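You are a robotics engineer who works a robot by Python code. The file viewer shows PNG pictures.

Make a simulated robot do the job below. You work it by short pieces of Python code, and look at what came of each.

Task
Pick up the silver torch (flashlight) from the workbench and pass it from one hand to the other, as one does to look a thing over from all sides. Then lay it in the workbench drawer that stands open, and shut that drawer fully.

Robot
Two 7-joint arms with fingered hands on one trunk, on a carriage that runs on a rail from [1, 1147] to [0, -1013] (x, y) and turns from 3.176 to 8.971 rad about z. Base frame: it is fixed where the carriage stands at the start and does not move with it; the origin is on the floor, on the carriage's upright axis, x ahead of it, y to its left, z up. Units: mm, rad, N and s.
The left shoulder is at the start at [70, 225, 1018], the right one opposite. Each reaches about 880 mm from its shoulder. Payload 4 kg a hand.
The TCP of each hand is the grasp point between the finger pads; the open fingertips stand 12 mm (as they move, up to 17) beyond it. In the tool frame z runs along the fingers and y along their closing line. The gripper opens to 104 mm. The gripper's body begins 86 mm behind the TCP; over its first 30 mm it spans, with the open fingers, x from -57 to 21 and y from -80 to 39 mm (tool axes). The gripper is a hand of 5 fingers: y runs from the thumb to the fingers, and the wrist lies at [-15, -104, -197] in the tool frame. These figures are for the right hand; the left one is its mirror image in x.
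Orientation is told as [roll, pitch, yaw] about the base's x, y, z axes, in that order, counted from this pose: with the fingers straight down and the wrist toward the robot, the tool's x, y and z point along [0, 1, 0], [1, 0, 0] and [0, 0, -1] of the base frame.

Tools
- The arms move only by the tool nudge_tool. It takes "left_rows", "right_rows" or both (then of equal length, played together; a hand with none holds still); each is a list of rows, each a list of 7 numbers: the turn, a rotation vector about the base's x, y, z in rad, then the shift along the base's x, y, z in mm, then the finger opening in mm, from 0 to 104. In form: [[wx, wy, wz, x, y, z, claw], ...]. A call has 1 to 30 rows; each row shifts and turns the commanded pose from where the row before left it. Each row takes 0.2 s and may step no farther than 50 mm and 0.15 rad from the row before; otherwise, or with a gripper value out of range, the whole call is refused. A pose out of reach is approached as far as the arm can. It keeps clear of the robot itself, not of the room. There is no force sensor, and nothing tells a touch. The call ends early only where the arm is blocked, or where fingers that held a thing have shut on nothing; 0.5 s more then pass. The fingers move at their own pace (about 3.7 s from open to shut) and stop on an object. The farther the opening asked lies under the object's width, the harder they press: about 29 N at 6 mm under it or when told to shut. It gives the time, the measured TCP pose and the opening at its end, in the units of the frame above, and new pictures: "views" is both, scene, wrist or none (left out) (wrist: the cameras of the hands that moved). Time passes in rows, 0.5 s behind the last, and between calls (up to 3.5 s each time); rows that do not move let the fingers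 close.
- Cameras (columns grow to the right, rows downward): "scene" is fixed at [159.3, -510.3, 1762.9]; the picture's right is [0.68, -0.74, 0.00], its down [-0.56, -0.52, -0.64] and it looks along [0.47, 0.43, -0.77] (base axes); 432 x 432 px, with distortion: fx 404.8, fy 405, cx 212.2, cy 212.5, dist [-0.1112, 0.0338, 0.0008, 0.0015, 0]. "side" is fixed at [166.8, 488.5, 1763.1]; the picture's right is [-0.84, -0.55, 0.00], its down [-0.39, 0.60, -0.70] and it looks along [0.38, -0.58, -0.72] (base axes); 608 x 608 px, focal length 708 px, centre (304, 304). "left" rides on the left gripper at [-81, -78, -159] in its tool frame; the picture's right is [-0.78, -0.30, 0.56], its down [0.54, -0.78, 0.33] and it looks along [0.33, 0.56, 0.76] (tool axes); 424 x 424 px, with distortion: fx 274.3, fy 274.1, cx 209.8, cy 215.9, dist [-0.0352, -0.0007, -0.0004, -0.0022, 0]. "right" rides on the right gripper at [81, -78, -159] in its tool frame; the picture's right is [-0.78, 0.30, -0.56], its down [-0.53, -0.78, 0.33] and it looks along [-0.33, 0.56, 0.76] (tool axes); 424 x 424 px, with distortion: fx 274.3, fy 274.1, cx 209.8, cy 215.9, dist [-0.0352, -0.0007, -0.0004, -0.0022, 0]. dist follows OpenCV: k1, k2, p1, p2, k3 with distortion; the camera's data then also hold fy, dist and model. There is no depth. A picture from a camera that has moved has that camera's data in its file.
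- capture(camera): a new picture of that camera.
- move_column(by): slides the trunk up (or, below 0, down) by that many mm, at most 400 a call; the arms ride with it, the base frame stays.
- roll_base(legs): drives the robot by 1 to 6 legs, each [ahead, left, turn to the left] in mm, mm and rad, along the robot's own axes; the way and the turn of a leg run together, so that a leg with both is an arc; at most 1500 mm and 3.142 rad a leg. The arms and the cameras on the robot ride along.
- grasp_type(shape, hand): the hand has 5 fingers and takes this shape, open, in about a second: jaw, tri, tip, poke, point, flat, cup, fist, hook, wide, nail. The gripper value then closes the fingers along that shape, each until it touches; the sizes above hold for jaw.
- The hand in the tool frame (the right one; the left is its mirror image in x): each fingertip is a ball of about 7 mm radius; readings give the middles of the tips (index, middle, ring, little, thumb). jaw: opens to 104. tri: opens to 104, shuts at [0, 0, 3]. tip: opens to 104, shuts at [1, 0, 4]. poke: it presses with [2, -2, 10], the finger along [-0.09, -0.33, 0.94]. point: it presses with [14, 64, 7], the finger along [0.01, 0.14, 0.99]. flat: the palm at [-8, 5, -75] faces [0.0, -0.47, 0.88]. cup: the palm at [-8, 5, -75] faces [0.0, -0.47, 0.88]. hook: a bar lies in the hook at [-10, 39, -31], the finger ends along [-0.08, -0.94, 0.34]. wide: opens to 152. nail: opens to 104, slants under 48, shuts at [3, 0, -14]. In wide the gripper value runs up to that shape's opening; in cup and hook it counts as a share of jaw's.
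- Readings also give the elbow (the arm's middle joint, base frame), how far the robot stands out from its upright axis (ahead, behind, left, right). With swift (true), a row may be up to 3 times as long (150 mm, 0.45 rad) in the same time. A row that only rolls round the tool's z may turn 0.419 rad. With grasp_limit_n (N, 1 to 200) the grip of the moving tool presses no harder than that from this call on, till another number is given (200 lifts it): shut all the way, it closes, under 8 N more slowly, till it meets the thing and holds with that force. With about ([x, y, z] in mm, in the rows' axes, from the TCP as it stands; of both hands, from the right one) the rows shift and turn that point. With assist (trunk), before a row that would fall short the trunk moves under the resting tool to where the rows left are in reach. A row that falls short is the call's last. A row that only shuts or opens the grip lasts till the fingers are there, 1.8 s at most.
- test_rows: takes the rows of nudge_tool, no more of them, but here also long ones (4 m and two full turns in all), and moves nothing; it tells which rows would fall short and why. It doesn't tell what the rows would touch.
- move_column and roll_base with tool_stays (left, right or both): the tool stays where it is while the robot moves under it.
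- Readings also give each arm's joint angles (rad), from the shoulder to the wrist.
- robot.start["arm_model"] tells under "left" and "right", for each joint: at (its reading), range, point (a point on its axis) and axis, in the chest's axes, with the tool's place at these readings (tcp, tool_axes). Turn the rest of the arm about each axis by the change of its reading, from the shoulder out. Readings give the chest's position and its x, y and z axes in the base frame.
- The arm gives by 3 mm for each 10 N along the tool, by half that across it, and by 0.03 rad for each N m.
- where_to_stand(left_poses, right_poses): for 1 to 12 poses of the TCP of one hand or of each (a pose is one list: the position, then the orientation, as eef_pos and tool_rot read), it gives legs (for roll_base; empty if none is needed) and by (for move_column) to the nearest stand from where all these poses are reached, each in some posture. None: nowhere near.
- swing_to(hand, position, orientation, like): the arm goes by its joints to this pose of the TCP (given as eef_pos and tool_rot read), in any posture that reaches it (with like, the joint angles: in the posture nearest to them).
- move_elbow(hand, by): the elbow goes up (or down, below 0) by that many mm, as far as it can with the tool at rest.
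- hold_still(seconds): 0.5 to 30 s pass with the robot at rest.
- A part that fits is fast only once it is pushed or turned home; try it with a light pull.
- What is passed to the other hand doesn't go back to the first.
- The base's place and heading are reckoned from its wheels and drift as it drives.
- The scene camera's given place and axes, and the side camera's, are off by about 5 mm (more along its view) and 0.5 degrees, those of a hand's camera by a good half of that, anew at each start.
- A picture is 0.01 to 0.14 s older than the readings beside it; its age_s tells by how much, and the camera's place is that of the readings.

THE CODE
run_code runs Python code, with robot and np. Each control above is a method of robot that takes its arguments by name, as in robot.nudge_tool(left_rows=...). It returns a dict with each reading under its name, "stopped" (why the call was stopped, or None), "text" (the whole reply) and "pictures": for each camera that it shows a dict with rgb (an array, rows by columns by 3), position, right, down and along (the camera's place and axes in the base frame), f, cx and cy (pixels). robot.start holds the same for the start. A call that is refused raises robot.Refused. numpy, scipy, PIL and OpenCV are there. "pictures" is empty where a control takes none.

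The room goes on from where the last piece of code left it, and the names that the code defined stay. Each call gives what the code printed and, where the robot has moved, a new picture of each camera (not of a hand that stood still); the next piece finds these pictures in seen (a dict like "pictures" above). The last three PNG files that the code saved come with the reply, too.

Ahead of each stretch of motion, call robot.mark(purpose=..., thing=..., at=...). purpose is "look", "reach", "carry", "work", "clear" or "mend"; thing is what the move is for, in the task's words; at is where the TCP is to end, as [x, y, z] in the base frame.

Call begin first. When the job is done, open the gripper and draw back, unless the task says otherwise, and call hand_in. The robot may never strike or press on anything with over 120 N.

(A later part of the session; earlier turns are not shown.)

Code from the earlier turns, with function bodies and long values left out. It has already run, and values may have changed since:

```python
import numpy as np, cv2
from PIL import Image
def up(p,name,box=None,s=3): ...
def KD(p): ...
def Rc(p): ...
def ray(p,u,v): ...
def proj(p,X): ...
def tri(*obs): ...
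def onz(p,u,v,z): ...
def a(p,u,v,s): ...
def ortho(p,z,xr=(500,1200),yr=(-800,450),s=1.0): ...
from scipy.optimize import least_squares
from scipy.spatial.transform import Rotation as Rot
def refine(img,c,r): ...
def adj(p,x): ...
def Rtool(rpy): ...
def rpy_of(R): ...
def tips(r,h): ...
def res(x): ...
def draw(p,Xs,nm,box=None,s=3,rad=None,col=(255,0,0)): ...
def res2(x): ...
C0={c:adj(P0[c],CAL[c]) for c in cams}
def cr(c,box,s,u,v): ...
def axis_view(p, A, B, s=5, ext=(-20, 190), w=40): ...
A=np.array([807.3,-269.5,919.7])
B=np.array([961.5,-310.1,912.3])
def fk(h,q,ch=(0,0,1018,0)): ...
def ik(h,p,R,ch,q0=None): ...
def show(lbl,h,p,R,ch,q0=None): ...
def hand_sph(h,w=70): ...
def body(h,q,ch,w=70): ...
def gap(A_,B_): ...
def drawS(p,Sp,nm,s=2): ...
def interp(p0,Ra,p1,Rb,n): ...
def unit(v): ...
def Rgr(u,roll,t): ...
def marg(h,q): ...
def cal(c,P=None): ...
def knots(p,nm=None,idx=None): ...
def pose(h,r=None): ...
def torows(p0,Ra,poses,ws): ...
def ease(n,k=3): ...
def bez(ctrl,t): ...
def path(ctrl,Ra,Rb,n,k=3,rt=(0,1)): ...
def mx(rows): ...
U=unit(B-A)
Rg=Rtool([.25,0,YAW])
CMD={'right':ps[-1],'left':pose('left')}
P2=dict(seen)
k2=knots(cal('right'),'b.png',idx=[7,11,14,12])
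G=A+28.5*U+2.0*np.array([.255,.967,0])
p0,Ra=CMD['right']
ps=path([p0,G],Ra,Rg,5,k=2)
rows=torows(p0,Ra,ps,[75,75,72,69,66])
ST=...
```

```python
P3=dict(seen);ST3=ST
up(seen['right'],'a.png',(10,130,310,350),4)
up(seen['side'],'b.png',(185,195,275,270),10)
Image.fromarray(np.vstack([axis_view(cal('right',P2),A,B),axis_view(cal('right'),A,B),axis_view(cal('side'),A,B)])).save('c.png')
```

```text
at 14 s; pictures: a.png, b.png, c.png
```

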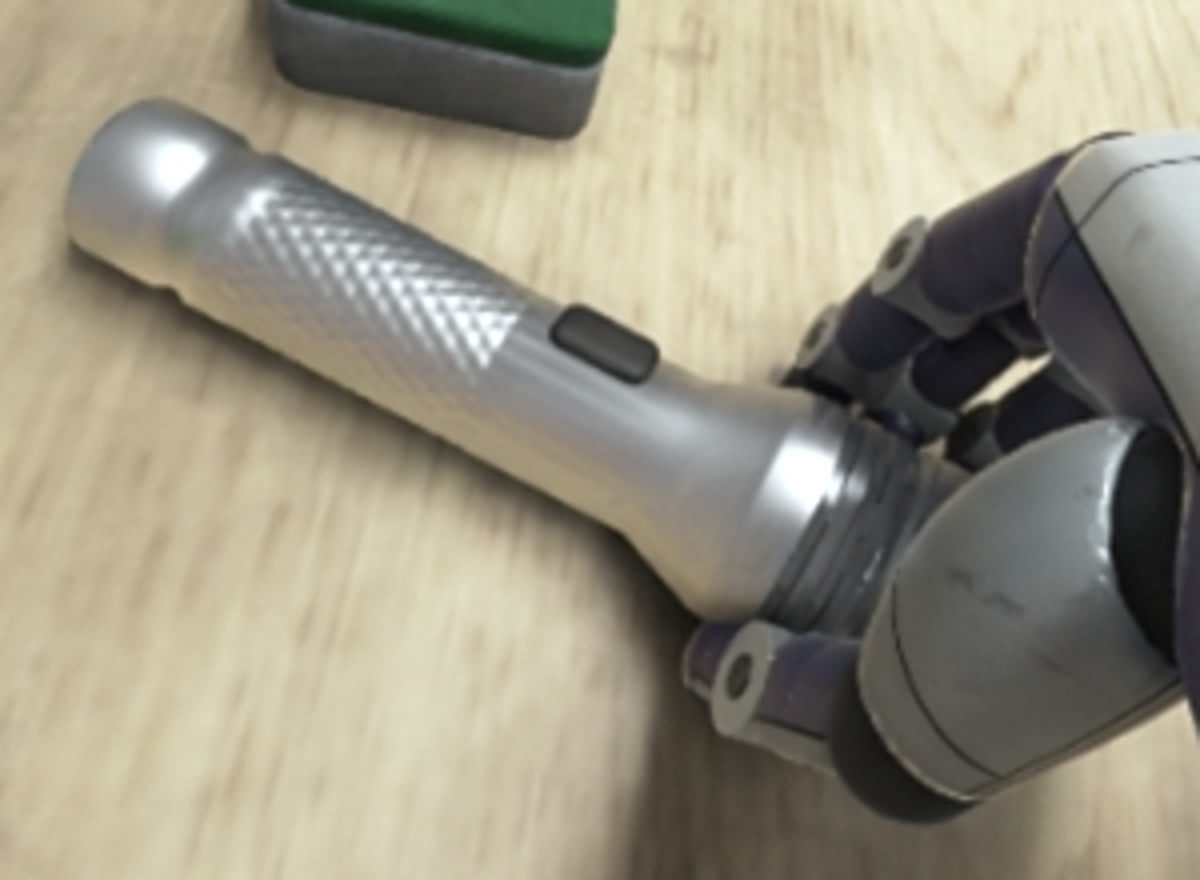

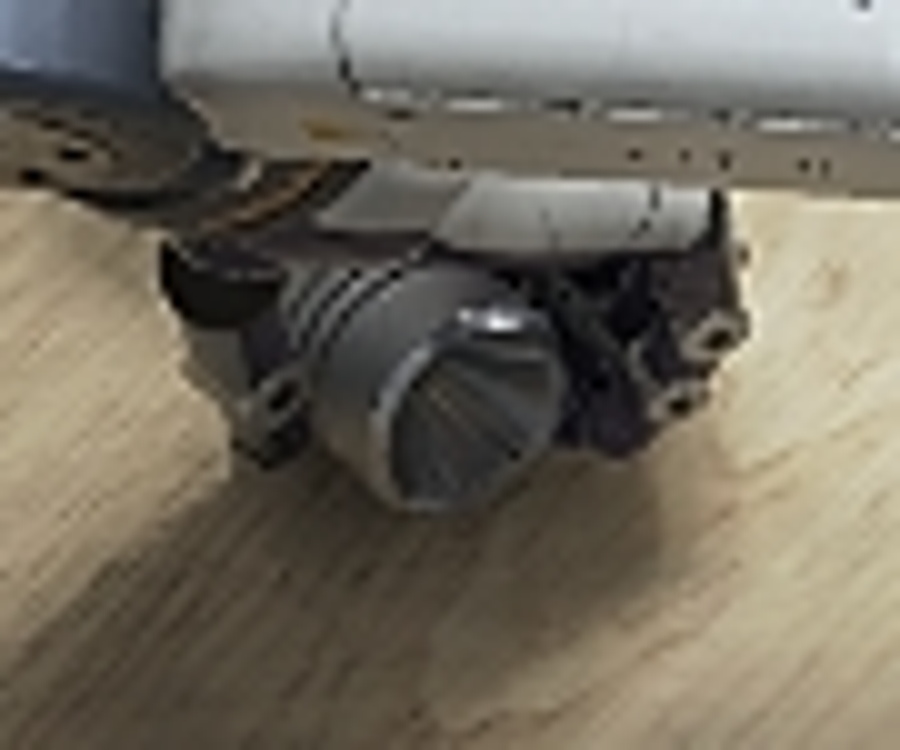

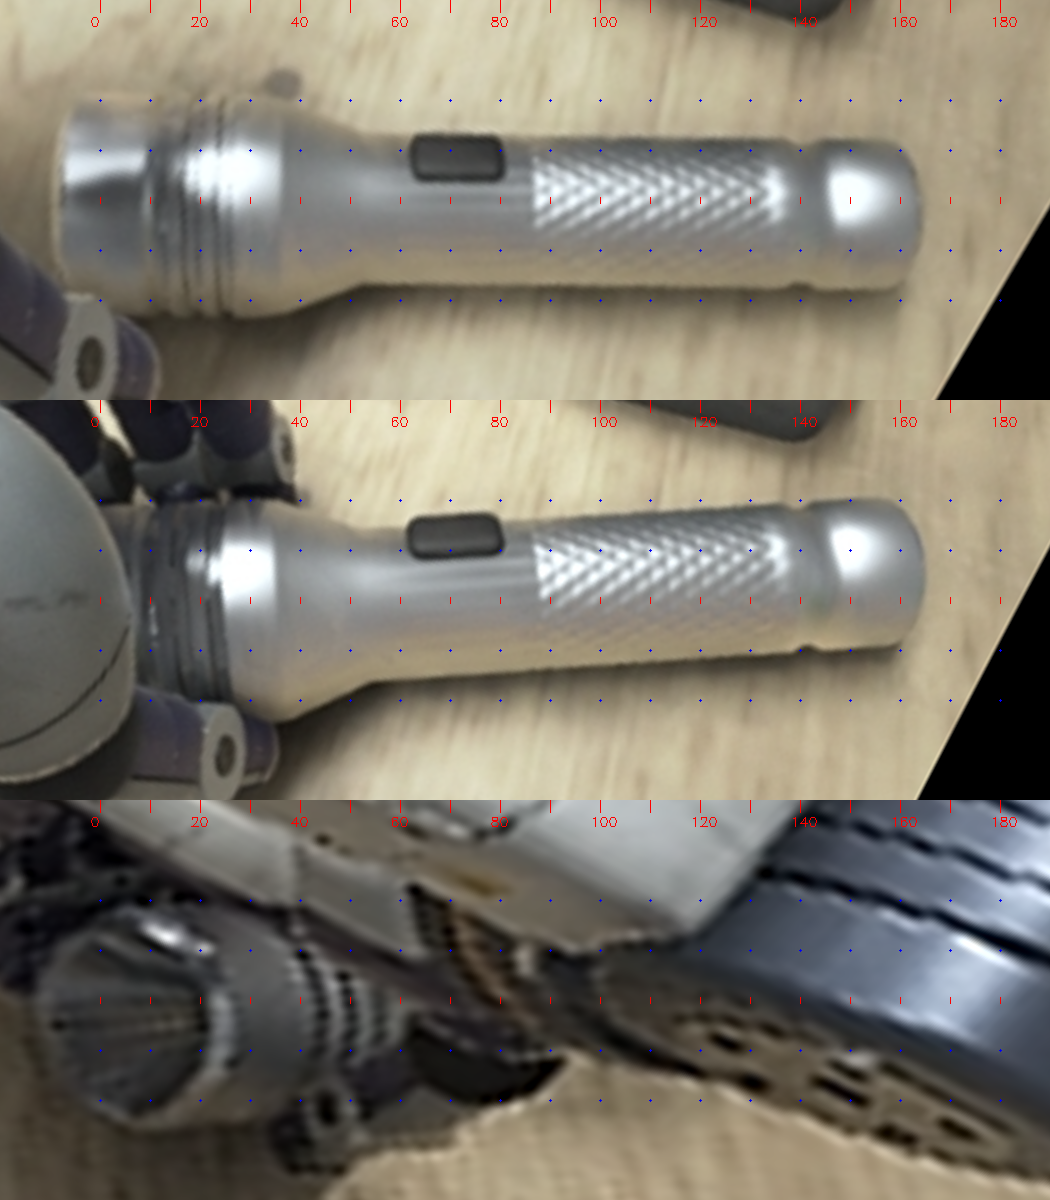

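```python
robot.mark(purpose='carry',thing='silver torch',at=[490,110,1000])
p0,Ra=CMD['right'];ps=path([p0,p0+[0,0,30],p0+[-15,6,60]],Ra,Ra,5,k=3)
rows=torows(p0,Ra,ps,0)
ST=robot.nudge_tool(right_rows=rows,views='wrist');CMD['right']=ps[-1]
print(ST['stopped'],ST['right_eef_pos'],ST['right_tool_rot'],ST['right_grip_width'],ST['right_fingertips'])
up(ST['pictures']['right'],'a.png',(10,130,310,350),4)
```

```text
None [821.7, -268.0, 979.2] [0.25, -0.002, -1.827] 22.6 [[5.3, 24.1, 5.4], [-10.6, 16.2, 3.4], [-26.8, 11.8, -1.0], [-43.2, 14.8, -12.2], [-4.2, -19.3, 1.5]]
at 16 s; pictures: scene, right, side, a.png
```

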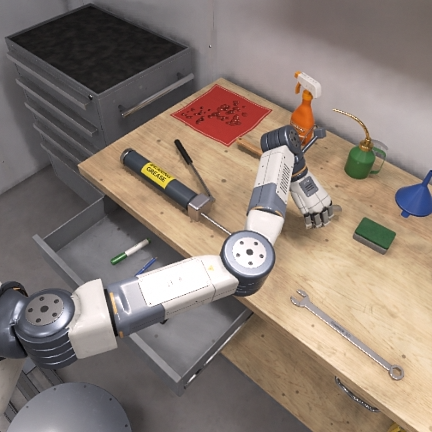

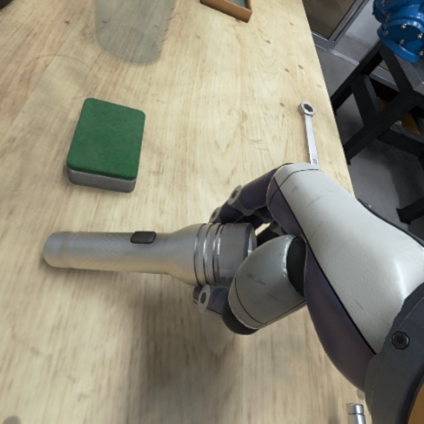

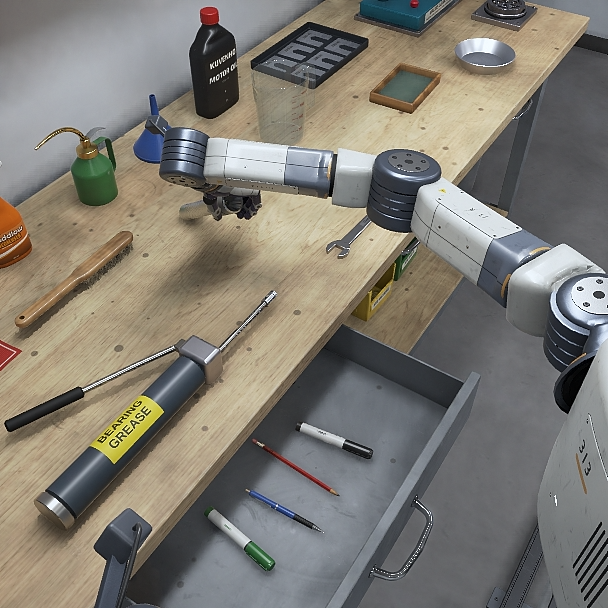

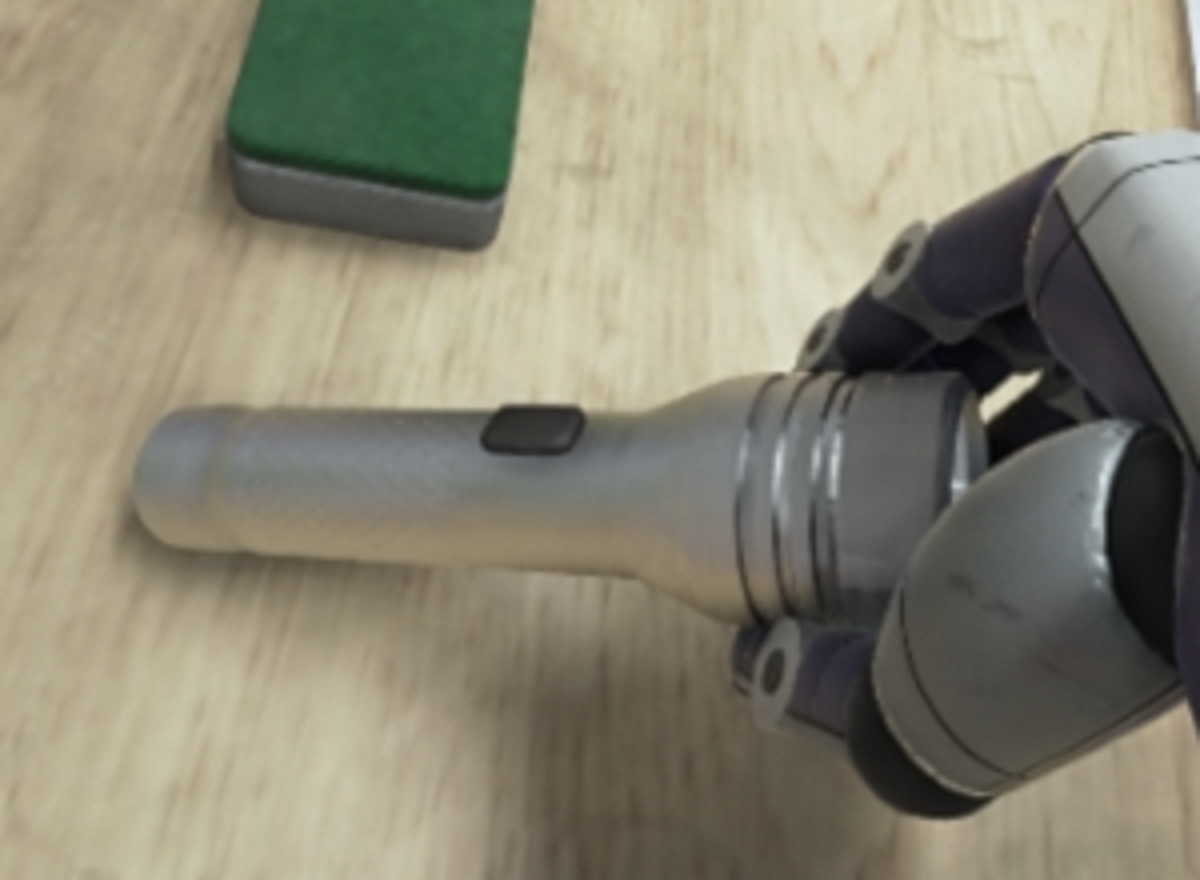

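```python
P4=dict(seen);ST4=ST
PROF=np.array([(0,19.5),(2,20.5),(17,20.5),(18,21.5),(42,22),(57,14.5),(142,14.5),(145,13.6),(148,14.8),(163,14.8),(166,12)])
def torch_rings(A_,u,n=48):
    u=unit(u);e1=unit(np.cross(u,[0.13,0.21,1]));e2=np.cross(u,e1);th=np.linspace(0,2*np.pi,n,endpoint=False)
    return [A_+s*u+r*(np.outer(np.cos(th),e1)+np.outer(np.sin(th),e2)) for s,r in PROF]
def tdraw(p,A_,u,box,s,extra=None):
    im=Image.fromarray(np.asarray(p['rgb']).astype(np.uint8)).crop(box);im=np.array(im.resize((im.width*s,im.height*s),Image.BICUBIC))
    m=np.zeros(im.shape[:2],np.uint8);rg=[((proj(p,r)-box[:2]+.5)*s).astype(np.int32) for r in torch_rings(A_,u)]
    for r1,r2 in zip(rg,rg[1:]): cv2.fillConvexPoly(m,cv2.convexHull(np.vstack([r1,r2])),255)
    cv2.drawContours(im,cv2.findContours(m,cv2.RETR_EXTERNAL,cv2.CHAIN_APPROX_NONE)[0],-1,(255,0,0),1)
    if extra is not None:
        for X in extra:
            uv=(proj(p,X)[0]-box[:2]+.5)*s;d=(X-p['position'])@p['along'];cv2.circle(im,tuple(int(v) for v in uv),int(7*p['f']/d*s),(0,255,0),1)
    return im
SS=np.linspace(0,166,333);RR_=np.interp(SS,PROF[:,0],PROF[:,1])
def sil_d(p,uv,A_,u):
    # signed distance (px) of a picture point from the torch's outline
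    rg=[proj(p,r).astype(np.float32) for r in torch_rings(A_,u)]
    hs=[cv2.convexHull(np.vstack([r1,r2])) for r1,r2 in zip(rg,rg[1:])]
    return np.array([-max(cv2.pointPolygonTest(h_,(float(q[0]),float(q[1])),True) for h_ in hs) for q in uv])
def px(box,s,L): return np.array(L,float)/s+np.array(box[:2])-.5
def tfit(obs,A0,u0,prior=None):
    u0=unit(u0);e1=unit(np.cross(u0,[0.13,.21,1]));e2=np.cross(u0,e1)
    def un(x): return A0+x[:3],unit(u0+(x[3]*e1+x[4]*e2)/100)
    def f(x):
        A_,u=un(x-50);r=np.concatenate([sil_d(p,uv,A_,u)*w for p,uv,w in obs]);return np.r_[r,(x-50)*.01]
    s=least_squares(f,np.full(5,50.),diff_step=2e-3);print('fit rms',np.sqrt(np.mean(s.fun**2)).round(2));return un(s.x-50)
bx=(10,130,310,350)
o4=px(bx,4,[(134,478),(150,430),(190,407),(150,533),(190,549),(300,408),(450,410),(620,413),(700,385),(780,372),(880,373),(945,372),(300,558),(450,567),(620,576),(690,612),(984,440)])
A4,u4=tfit([(cal('right'),o4,1)],np.array([800,-270,1000.]),[.85,0,-.5]);print(A4,u4,A4+166*u4)
o2=px((10,170),5,[(68,285),(100,215),(160,180),(350,273),(500,340),(690,410),(780,417),(850,428),(990,485),(1010,580),(985,660),(820,683),(740,652),(620,563),(450,492),(250,405),(110,345)])
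A2,u2=tfit([(cal('right',P2),o2,1)],A-3.5*U,U);print(A2,u2,A2+166*u2)
o3=px(bx,4,[(66,205),(100,130),(160,98),(350,195),(500,278),(680,372),(770,385),(850,408),(950,465),(720,620),(660,575),(600,520),(450,440),(250,335),(110,265)])
A3,u3=tfit([(cal('right',P3),o3,1)],A-3.5*U,U);print(A3,u3,A3+166*u3)
for st,A_,u in ((ST3,A3,u3),(ST4,A4,u4)):
    p,R=pose('right',st);print('tool',(R.T@(A_-p)).round(1),(R.T@u).round(3))
    for t in tips(st,'right'):
        s_=(t-A_)@u;d=t-A_-s_*u;print(round(s_,1),np.linalg.norm(d).round(1),d.round(1))
Image.fromarray(tdraw(cal('right'),A4,u4,bx,4,tips(ST,'right'))).save('a.png')
Image.fromarray(tdraw(cal('side'),A4,u4,(165,170,285,270),8,tips(ST,'right'))).save('b.png')
Image.fromarray(tdraw(cal('scene'),A4,u4,(280,170,370,250),10,tips(ST,'right'))).save('c.png')
```

```text
fit rms 0.47
[ 801.48334375 -265.73802884 1009.60728325] [ 0.79534617 -0.08978378 -0.59946922] [ 933.51080802 -280.64213585  910.09539314]
fit rms 0.85
[ 802.18319613 -266.25396075  923.31590782] [ 0.96385194 -0.24874342 -0.0954785 ] [ 962.18261842 -307.54536908  907.46647668]
fit rms 0.61
[ 804.90516428 -261.82555352  925.07657099] [ 0.93837747 -0.33390708 -0.08918396] [ 960.67582506 -317.25412847  910.27203384]
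tool [-29.2  -3.4 -14.7] [0.939 0.085 0.332]
41.9 25.0 [ -8.6 -22.8  -5.6]
25.7 25.8 [ -8.7 -21.5 -11.2]
8.6 25.2 [ -8.3 -19.8 -13.2]
-9.7 24.7 [ -8.5 -22.   -7.2]
32.6 26.1 [ 7.9 24.  -6.5]
tool [-12.    3.  -34.4] [ 0.619 -0.116  0.777]
39.2 28.2 [-10.8 -23.7 -10.8]
28.7 28.0 [-15.8 -13.  -19.1]
15.8 34.2 [-20.7  -5.6 -26.6]
-3.4 40.0 [-24.2  -5.5 -31.3]
35.3 24.5 [ -6.6  20.5 -11.8]
at 16 s; pictures: a.png, b.png, c.png
```

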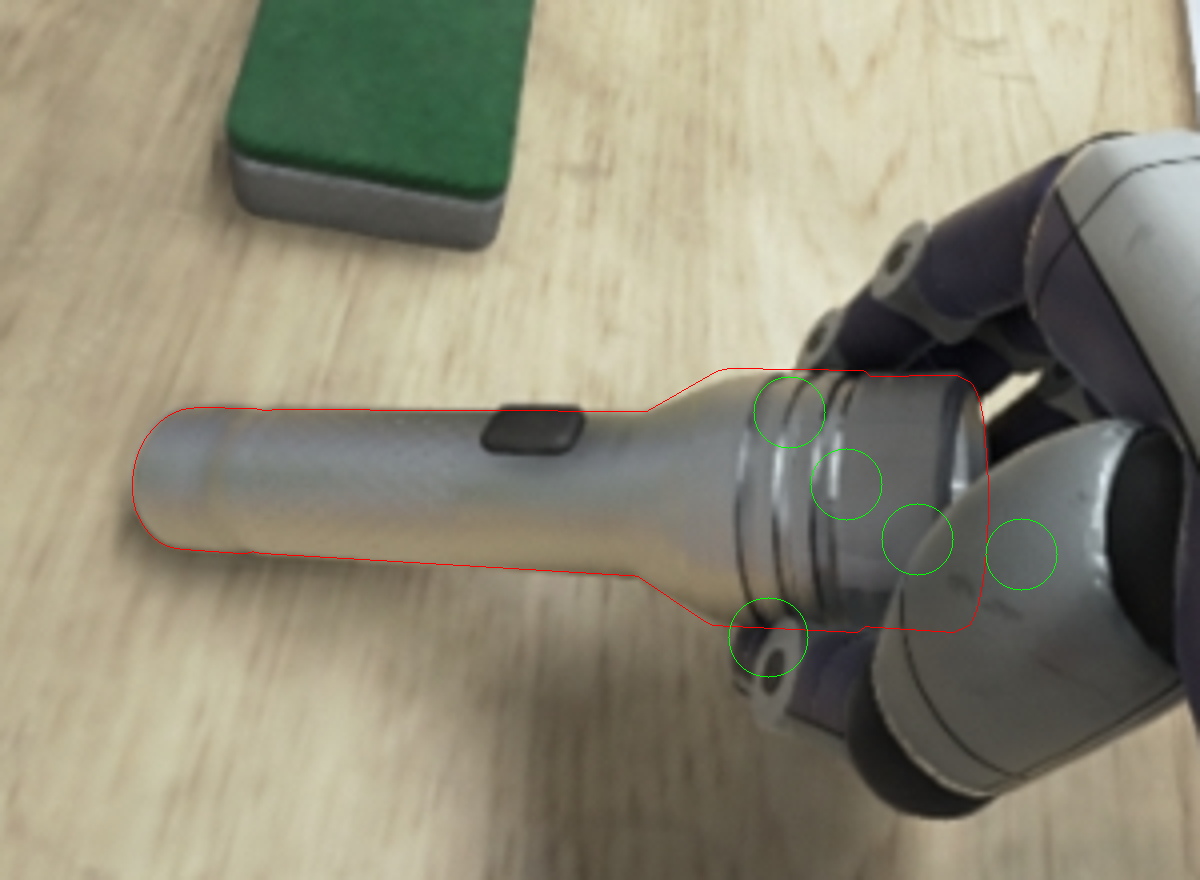

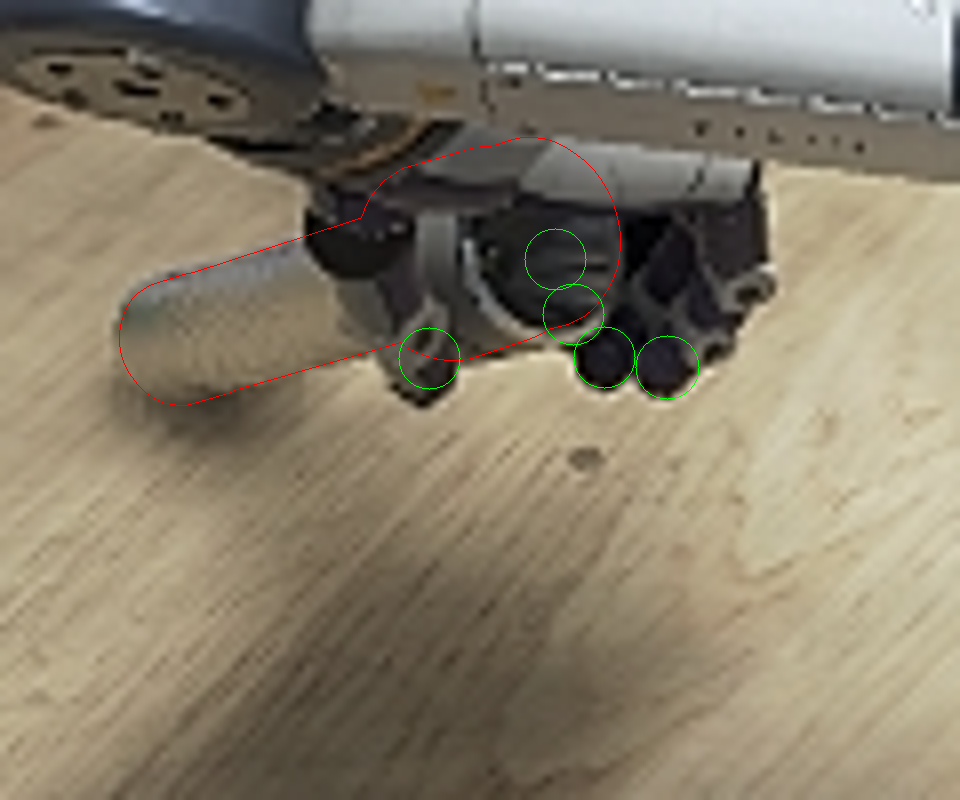

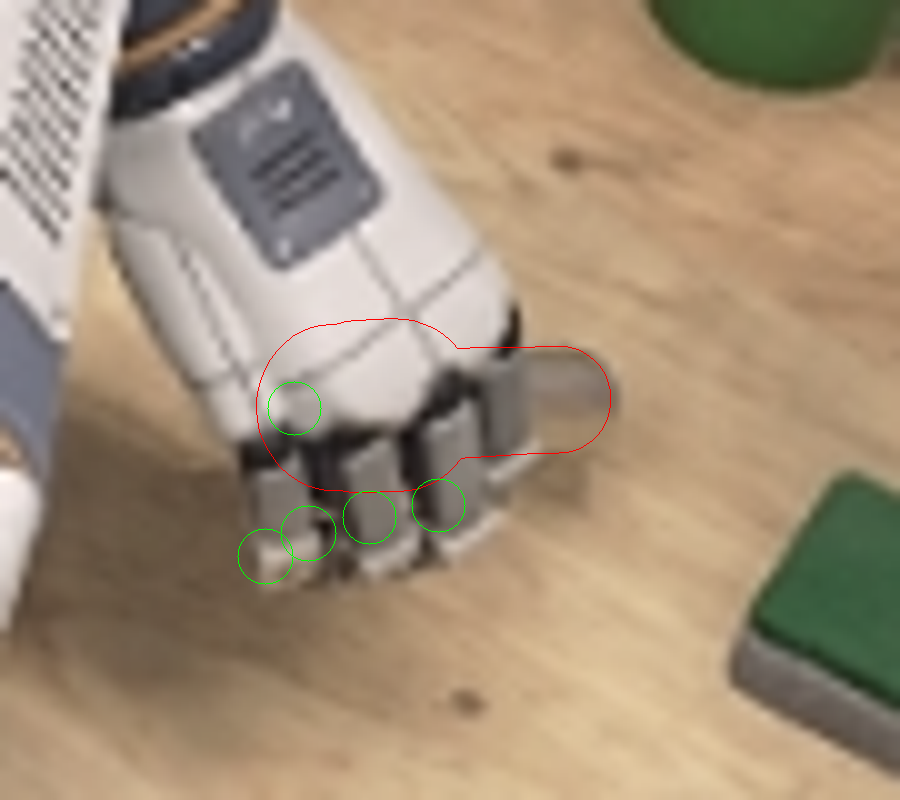

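```python
p0,Ra=CMD['right'];hd=np.arctan2(u4[1],u4[0]);Rb=Rtool([0.02,0,hd-np.pi/2]);tg=np.array([754,-261.5,914])
ps=path([p0,p0+[-28,3,-38],tg],Ra,Rb,12,k=4)
rows=torows(p0,Ra,ps,[29]*8+[33]*4)
t=robot.test_rows(right_rows=rows)['text'];print(t)
if t.startswith('every'):
    robot.mark(purpose='mend',thing='silver torch',at=tg.tolist())
    ST=robot.nudge_tool(right_rows=rows);CMD['right']=ps[-1]
    print(ST['stopped'],ST['right_eef_pos'],ST['right_tool_rot'],ST['right_grip_width'],ST['right_fingertips'],ST['right_joint angles'])
```

```text
every row is in reach
right fingertips at the last pose, as now bent (base frame): [[756.0, -285.0, 909.0], [741.0, -275.0, 911.0], [726.0, -269.0, 914.0], [709.0, -271.0, 925.0], [752.0, -240.0, 912.0]]
None [754.8, -260.3, 912.5] [0.022, -0.003, -1.686] 32.3 [[5.9, 24.4, 4.8], [-10.6, 20.7, 2.9], [-27.6, 17.9, 0.1], [-42.2, 20.6, -12.1], [-1.2, -21.2, 2.7]] [1.258, 1.189, -1.285, 1.216, -2.194, 1.93, -0.92]
at 19 s; pictures: scene, right, side
```

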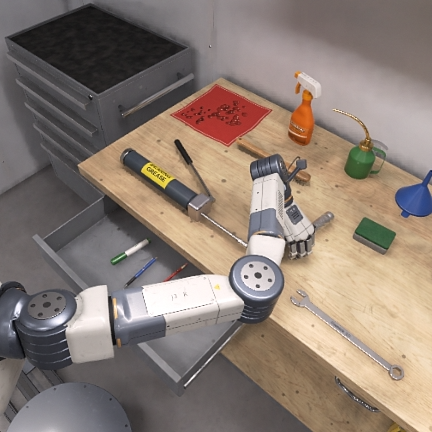

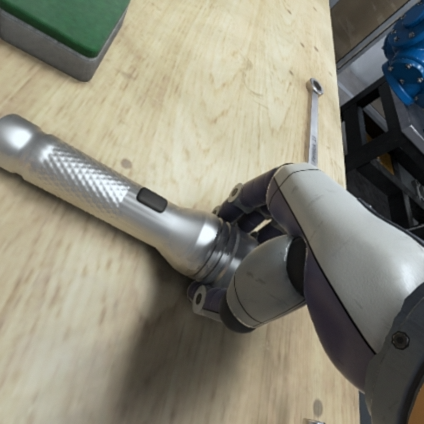

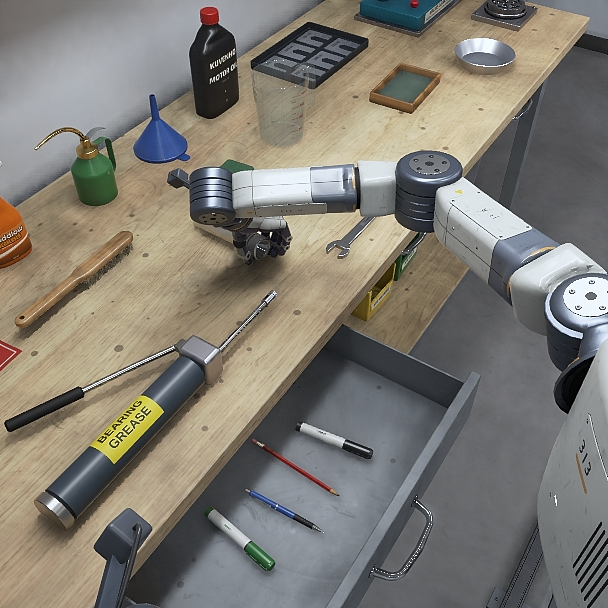

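```python
P5=dict(seen);ST5=ST
up(seen['right'],'a.png',(0,100,300,340),4)
ST=robot.nudge_tool(right_rows=[[0,0,0,0,0,0,w] for w in (37,41,46,60)])
print(ST['stopped'],ST['right_eef_pos'],ST['right_tool_rot'],ST['right_grip_width'],ST['right_fingertips'])
r=robot.capture(camera='right');up(r['pictures']['right'],'b.png',(0,100,300,340),4)
```

```text
None [754.1, -261.5, 913.6] [0.022, -0.003, -1.686] 59.9 [[6.2, 36.2, 4.4], [-11.4, 37.0, 3.3], [-26.6, 36.6, 0.1], [-43.4, 39.8, -12.3], [0.1, -38.1, 3.1]]
at 21 s; pictures: scene, right, side, a.png, b.png
```

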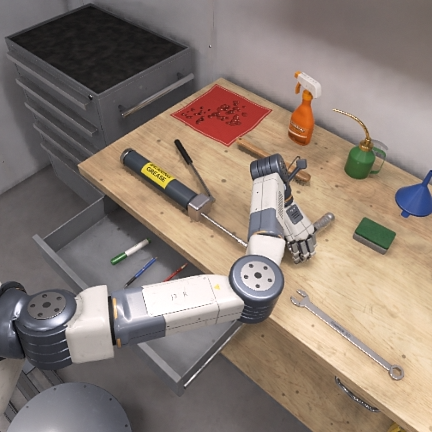

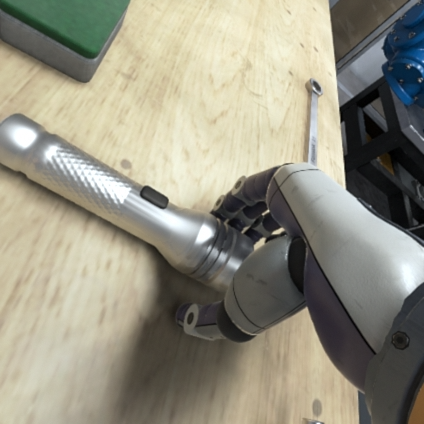

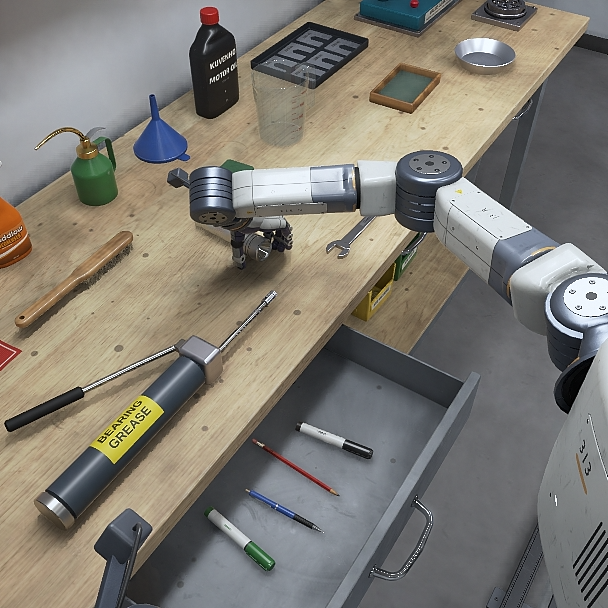

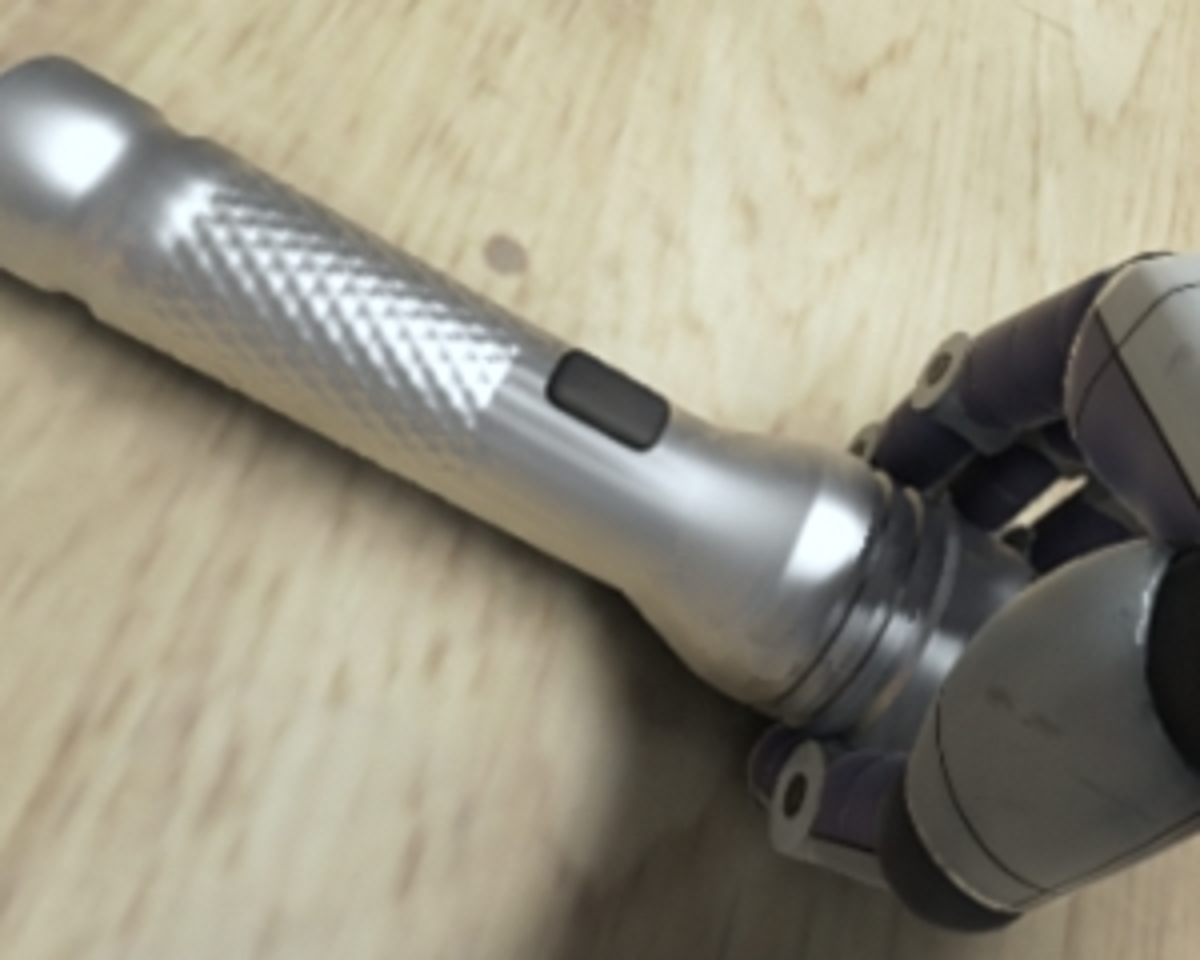

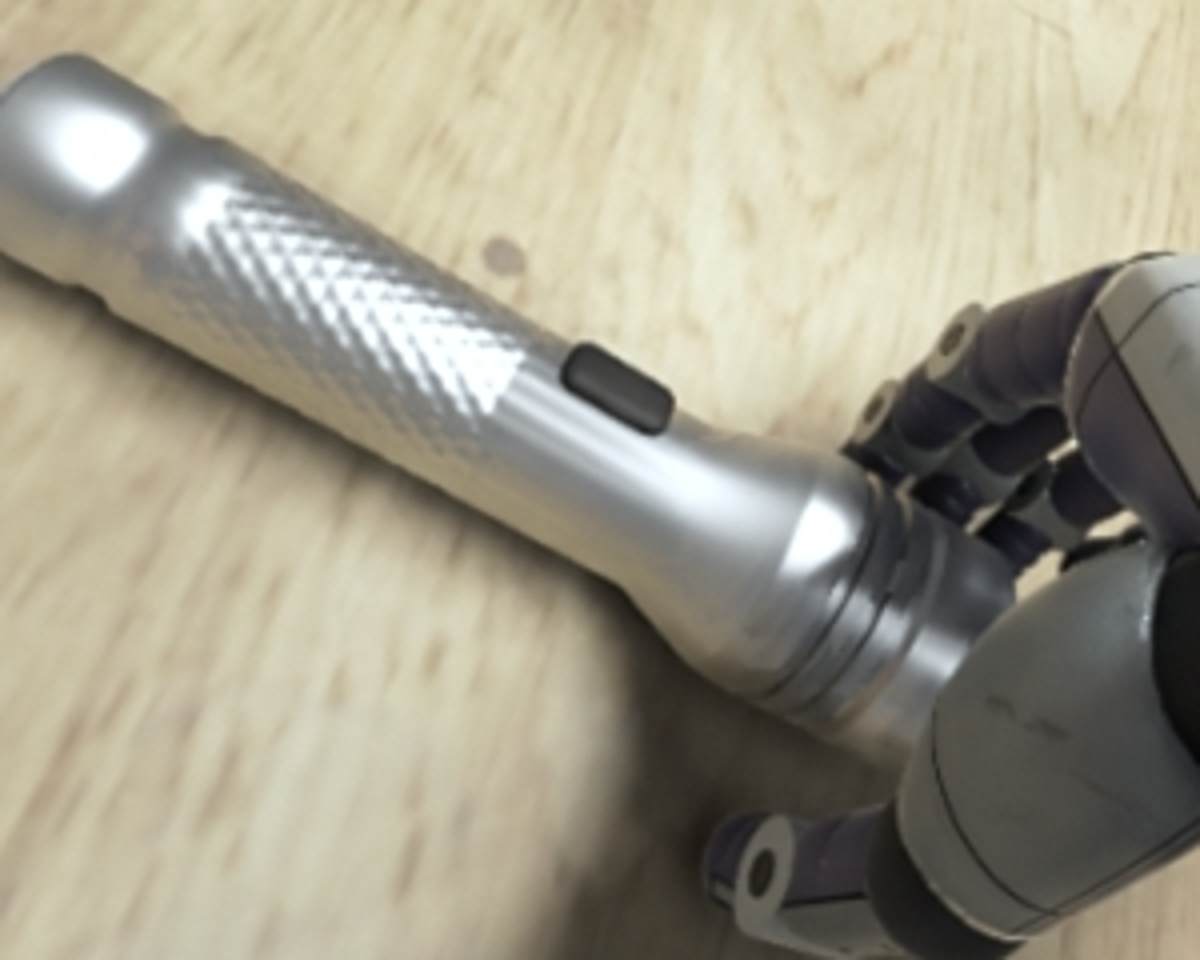

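```python
P6=dict(seen);ST6=ST;b2=(0,100,300,340)
o6=px(b2,4,[(2,96),(35,63),(75,53),(150,98),(300,190),(450,285),(700,422),(780,440),(840,453),(930,508),(1000,560),(860,745),(770,703),(700,674),(660,630),(600,572),(450,492),(300,412),(150,328),(10,258)])
A6,u6=tfit([(cal('right'),o6,1)],np.array([722,-260,920.]),[.99,-.12,-.06]);print(A6,u6,A6+166*u6)
o5=px(b2,4,[(2,72),(50,56),(130,98),(300,200),(450,295),(700,420),(780,438),(850,456),(940,505),(1010,550),(770,712),(700,680),(660,632),(600,578),(450,500),(300,420),(150,342),(10,270)])
A5,u5=tfit([(cal('right',P5),o5,1)],np.array([722,-260,920.]),[.99,-.12,-.06]);print(A5,u5,A5+166*u5)
def rel(st,A_,u,h='right'):
    p,R=pose(h,st);print('tool',(R.T@(A_-p)).round(1),(R.T@u).round(3))
    for t in tips(st,h):
        s_=(t-A_)@u;d=t-A_-s_*u;print(round(s_,1),np.linalg.norm(d).round(1),(R.T@d).round(1))
rel(ST5,A5,u5);rel(ST6,A6,u6)
Image.fromarray(tdraw(cal('right'),A6,u6,b2,4,tips(ST,'right'))).save('a.png')
Image.fromarray(tdraw(cal('side'),A6,u6,(185,190,305,290),8,tips(ST,'right'))).save('b.png')
Image.fromarray(tdraw(cal('scene'),A6,u6,(265,195,355,275),10,tips(ST,'right'))).save('c.png')
print('knot',tri((cal('right'),*px(b2,4,[(504,257)])[0]),(cal('right',P2),*k2[11]),a(C0['right'],572,470,3)),tri((cal('right'),*px(b2,4,[(504,257)])[0]),(cal('right',P2),*k2[11])))
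```

```text
fit rms 0.71
[ 734.34565352 -264.69379461  921.58916115] [ 0.99381291 -0.09641793 -0.0551316 ] [ 899.31859579 -280.69917045  912.43731626]
fit rms 0.78
[ 736.51431358 -259.6619388   930.7063457 ] [ 0.98658242 -0.1120306  -0.11876141] [ 900.28699531 -278.2590189   910.99195168]
tool [-17.8   1.5 -18.6] [ 0.99  -0.002  0.141]
26.7 30.3 [-2.7 22.9 19.6]
10.1 27.9 [-2.8 19.2 20.1]
-7.1 25.8 [-2.8 16.4 19.7]
-23.3 21.4 [-1.3 19.   9.8]
19.5 29.4 [ -2.7 -22.7  18.6]
tool [-19.1   5.5  -8.4] [ 0.997 -0.019  0.077]
25.6 33.0 [-0.3 31.2 10.8]
8.0 33.6 [-0.3 31.7 11.1]
-7.4 32.3 [-0.1 31.   9.1]
-25.2 33.9 [ 0.8 33.9 -2. ]
20.8 44.3 [ -1.6 -43.2   9.9]
knot (array([ 832.3, -312.1,  899.5]), [0.2, 1.2, 1.1]) (array([ 832.7, -309.2,  903.7]), [0.2, 0.2])
at 21 s; pictures: a.png, b.png, c.png
```

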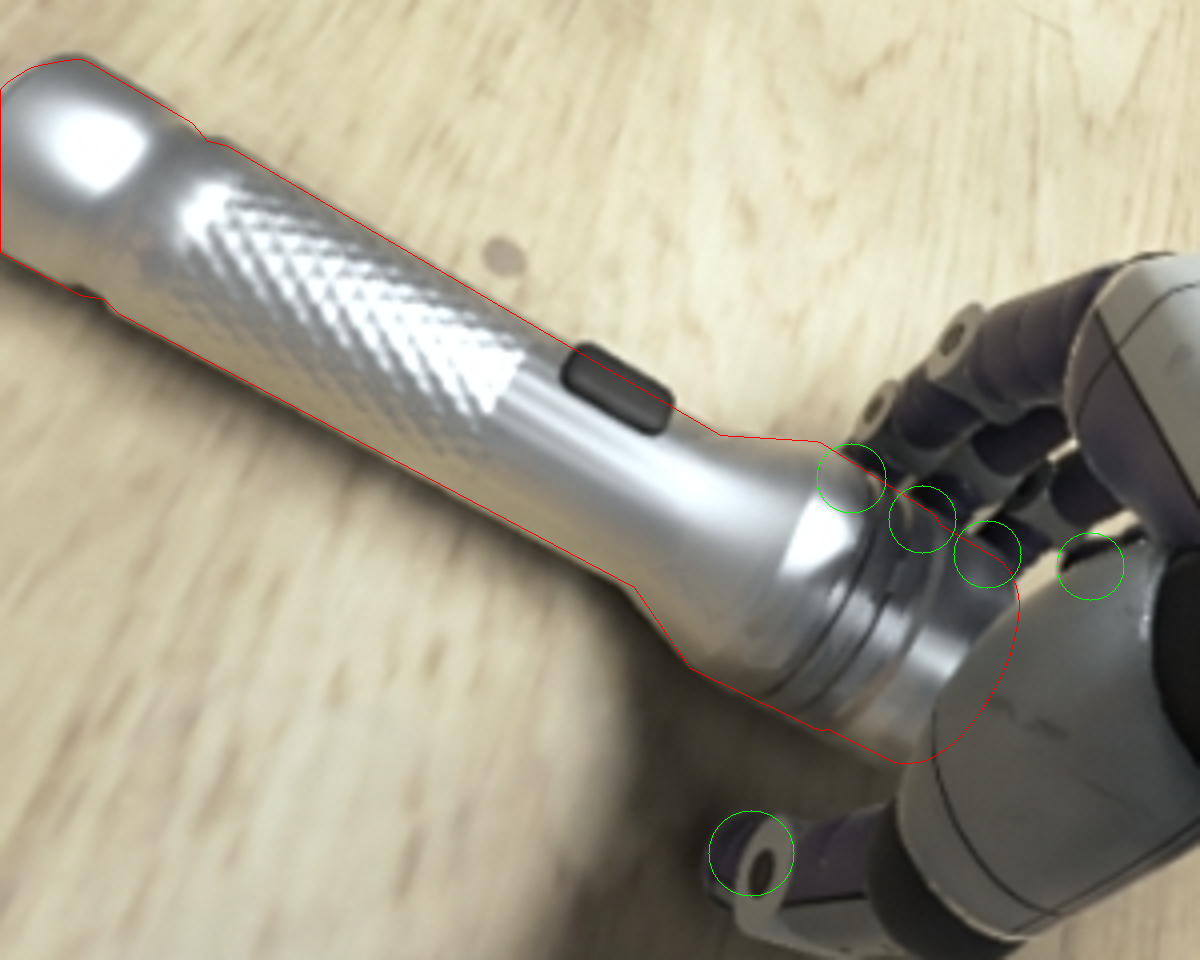

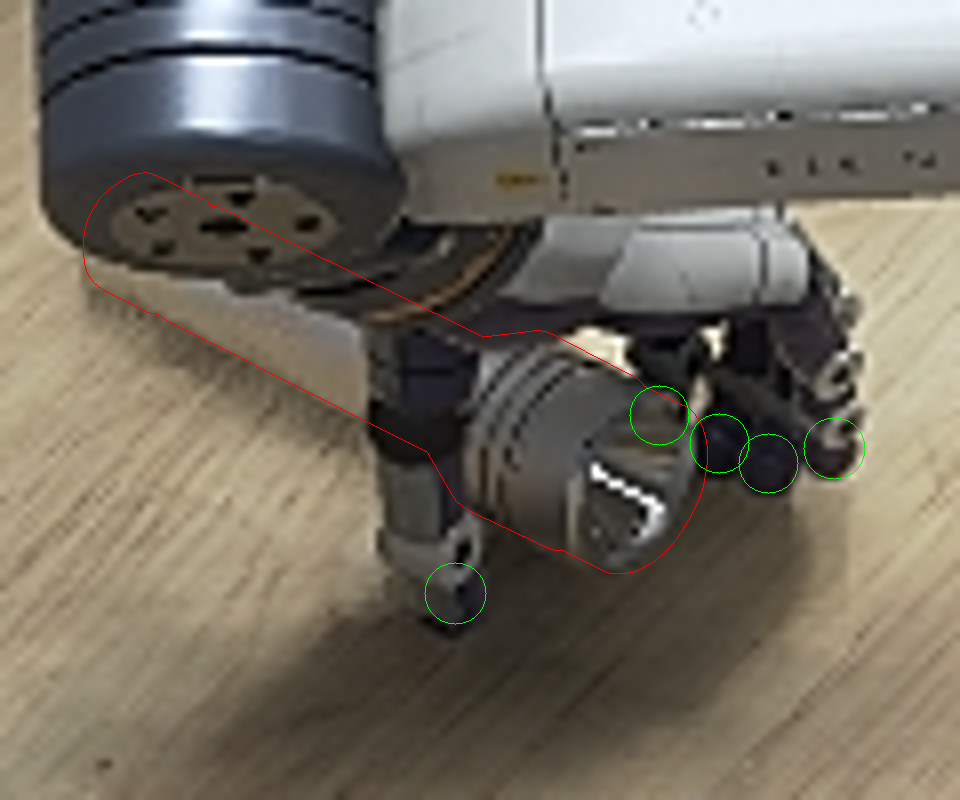

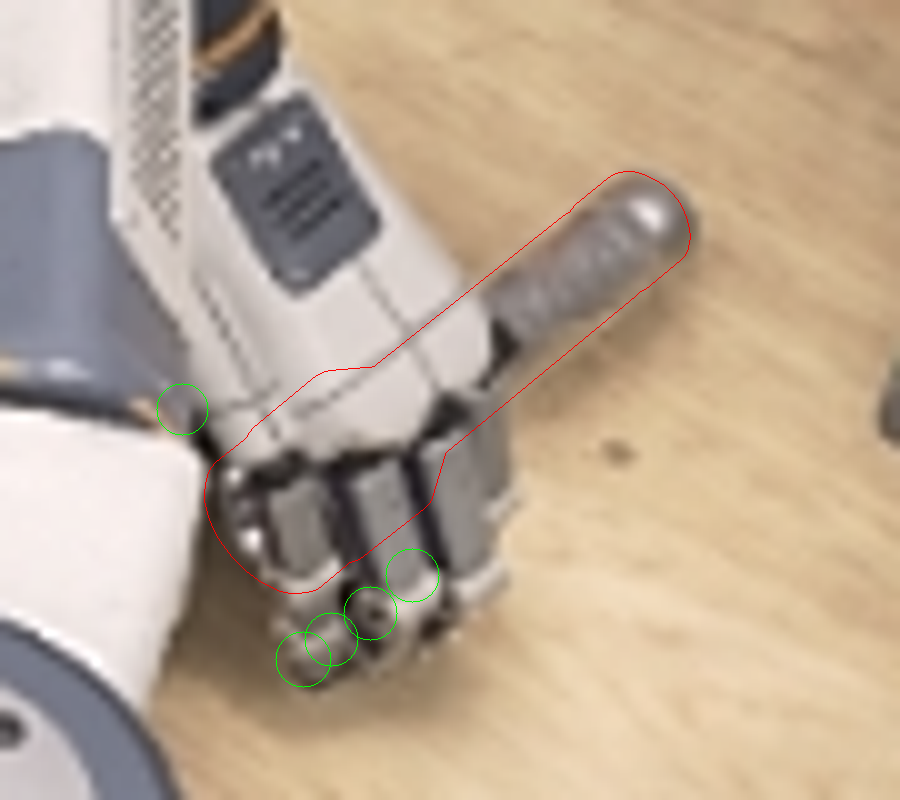

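```python
p0,Ra=CMD['right'];ug=Rot.from_rotvec([0,0,.10]).apply(u6);Rb=Rgr(ug,0,0.0);tg=A6+64*u6;tg[2]=918.5;tg[1]-=0.5
ps=path([p0,p0+[14,-6,3],tg],Ra,Rb,5,k=2,rt=(.2,1))
rows=torows(p0,Ra,ps,[60,60,60,60,56])
t=robot.test_rows(right_rows=rows+[[0,0,0,-15,5,50,56]])['text'];print(tg,t)
if t.startswith('every'):
    robot.mark(purpose='mend',thing='silver torch',at=tg.round().tolist())
    ST=robot.nudge_tool(right_rows=rows,views='wrist');CMD['right']=ps[-1]
    print(ST['stopped'],ST['right_eef_pos'],ST['right_tool_rot'],ST['right_grip_width'],ST['right_fingertips'],ST['right_joint angles'])
    up(ST['pictures']['right'],'a.png',b2,4);P7=dict(ST['pictures']);ST7=ST;rel(ST,A6,u6)
    if ST['stopped'] is None and np.linalg.norm(np.array(ST['right_eef_pos'])-tg)<3:
        ST=robot.nudge_tool(right_rows=[[0,0,0,0,0,0,0]],views='wrist')
        print(ST['stopped'],ST['right_eef_pos'],ST['right_tool_rot'],ST['right_grip_width'],ST['right_fingertips'])
        up(ST['pictures']['right'],'b.png',b2,4)
```

```text
[ 797.94967946 -271.36454192  918.5       ] every row is in reach
right fingertips at the last pose, as now bent (base frame): [[789.0, -302.0, 964.0], [771.0, -302.0, 965.0], [756.0, -302.0, 970.0], [741.0, -306.0, 983.0], [783.0, -227.0, 965.0]]
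None [796.2, -269.9, 918.6] [-0.056, -0.002, -1.57] 55.6 [[6.3, 35.1, 3.6], [-10.6, 34.7, 4.2], [-27.4, 34.7, -0.8], [-42.9, 38.2, -12.2], [0.5, -35.3, 2.9]] [1.34, 1.058, -1.321, 0.908, -2.272, 1.845, -1.229]
tool [-61.9  -5.2   0.5] [ 0.995  0.097 -0.   ]
71.8 33.7 [-3.3 33.4  3.2]
55.0 35.0 [-3.4 34.6  3.8]
38.2 36.4 [-3.5 36.2 -1.3]
23.2 43.3 [ -4.   41.2 -12.7]
59.2 36.1 [  3.5 -35.8   2.5]
None [797.3, -271.1, 917.8] [-0.058, -0.002, -1.57] 18.3 [[4.6, 18.5, 3.8], [-11.3, 15.7, 2.9], [-28.2, 19.6, 0.5], [-43.2, 14.5, -12.1], [2.8, -18.7, 3.3]]
at 25 s; pictures: scene, right, side, a.png, b.png
```

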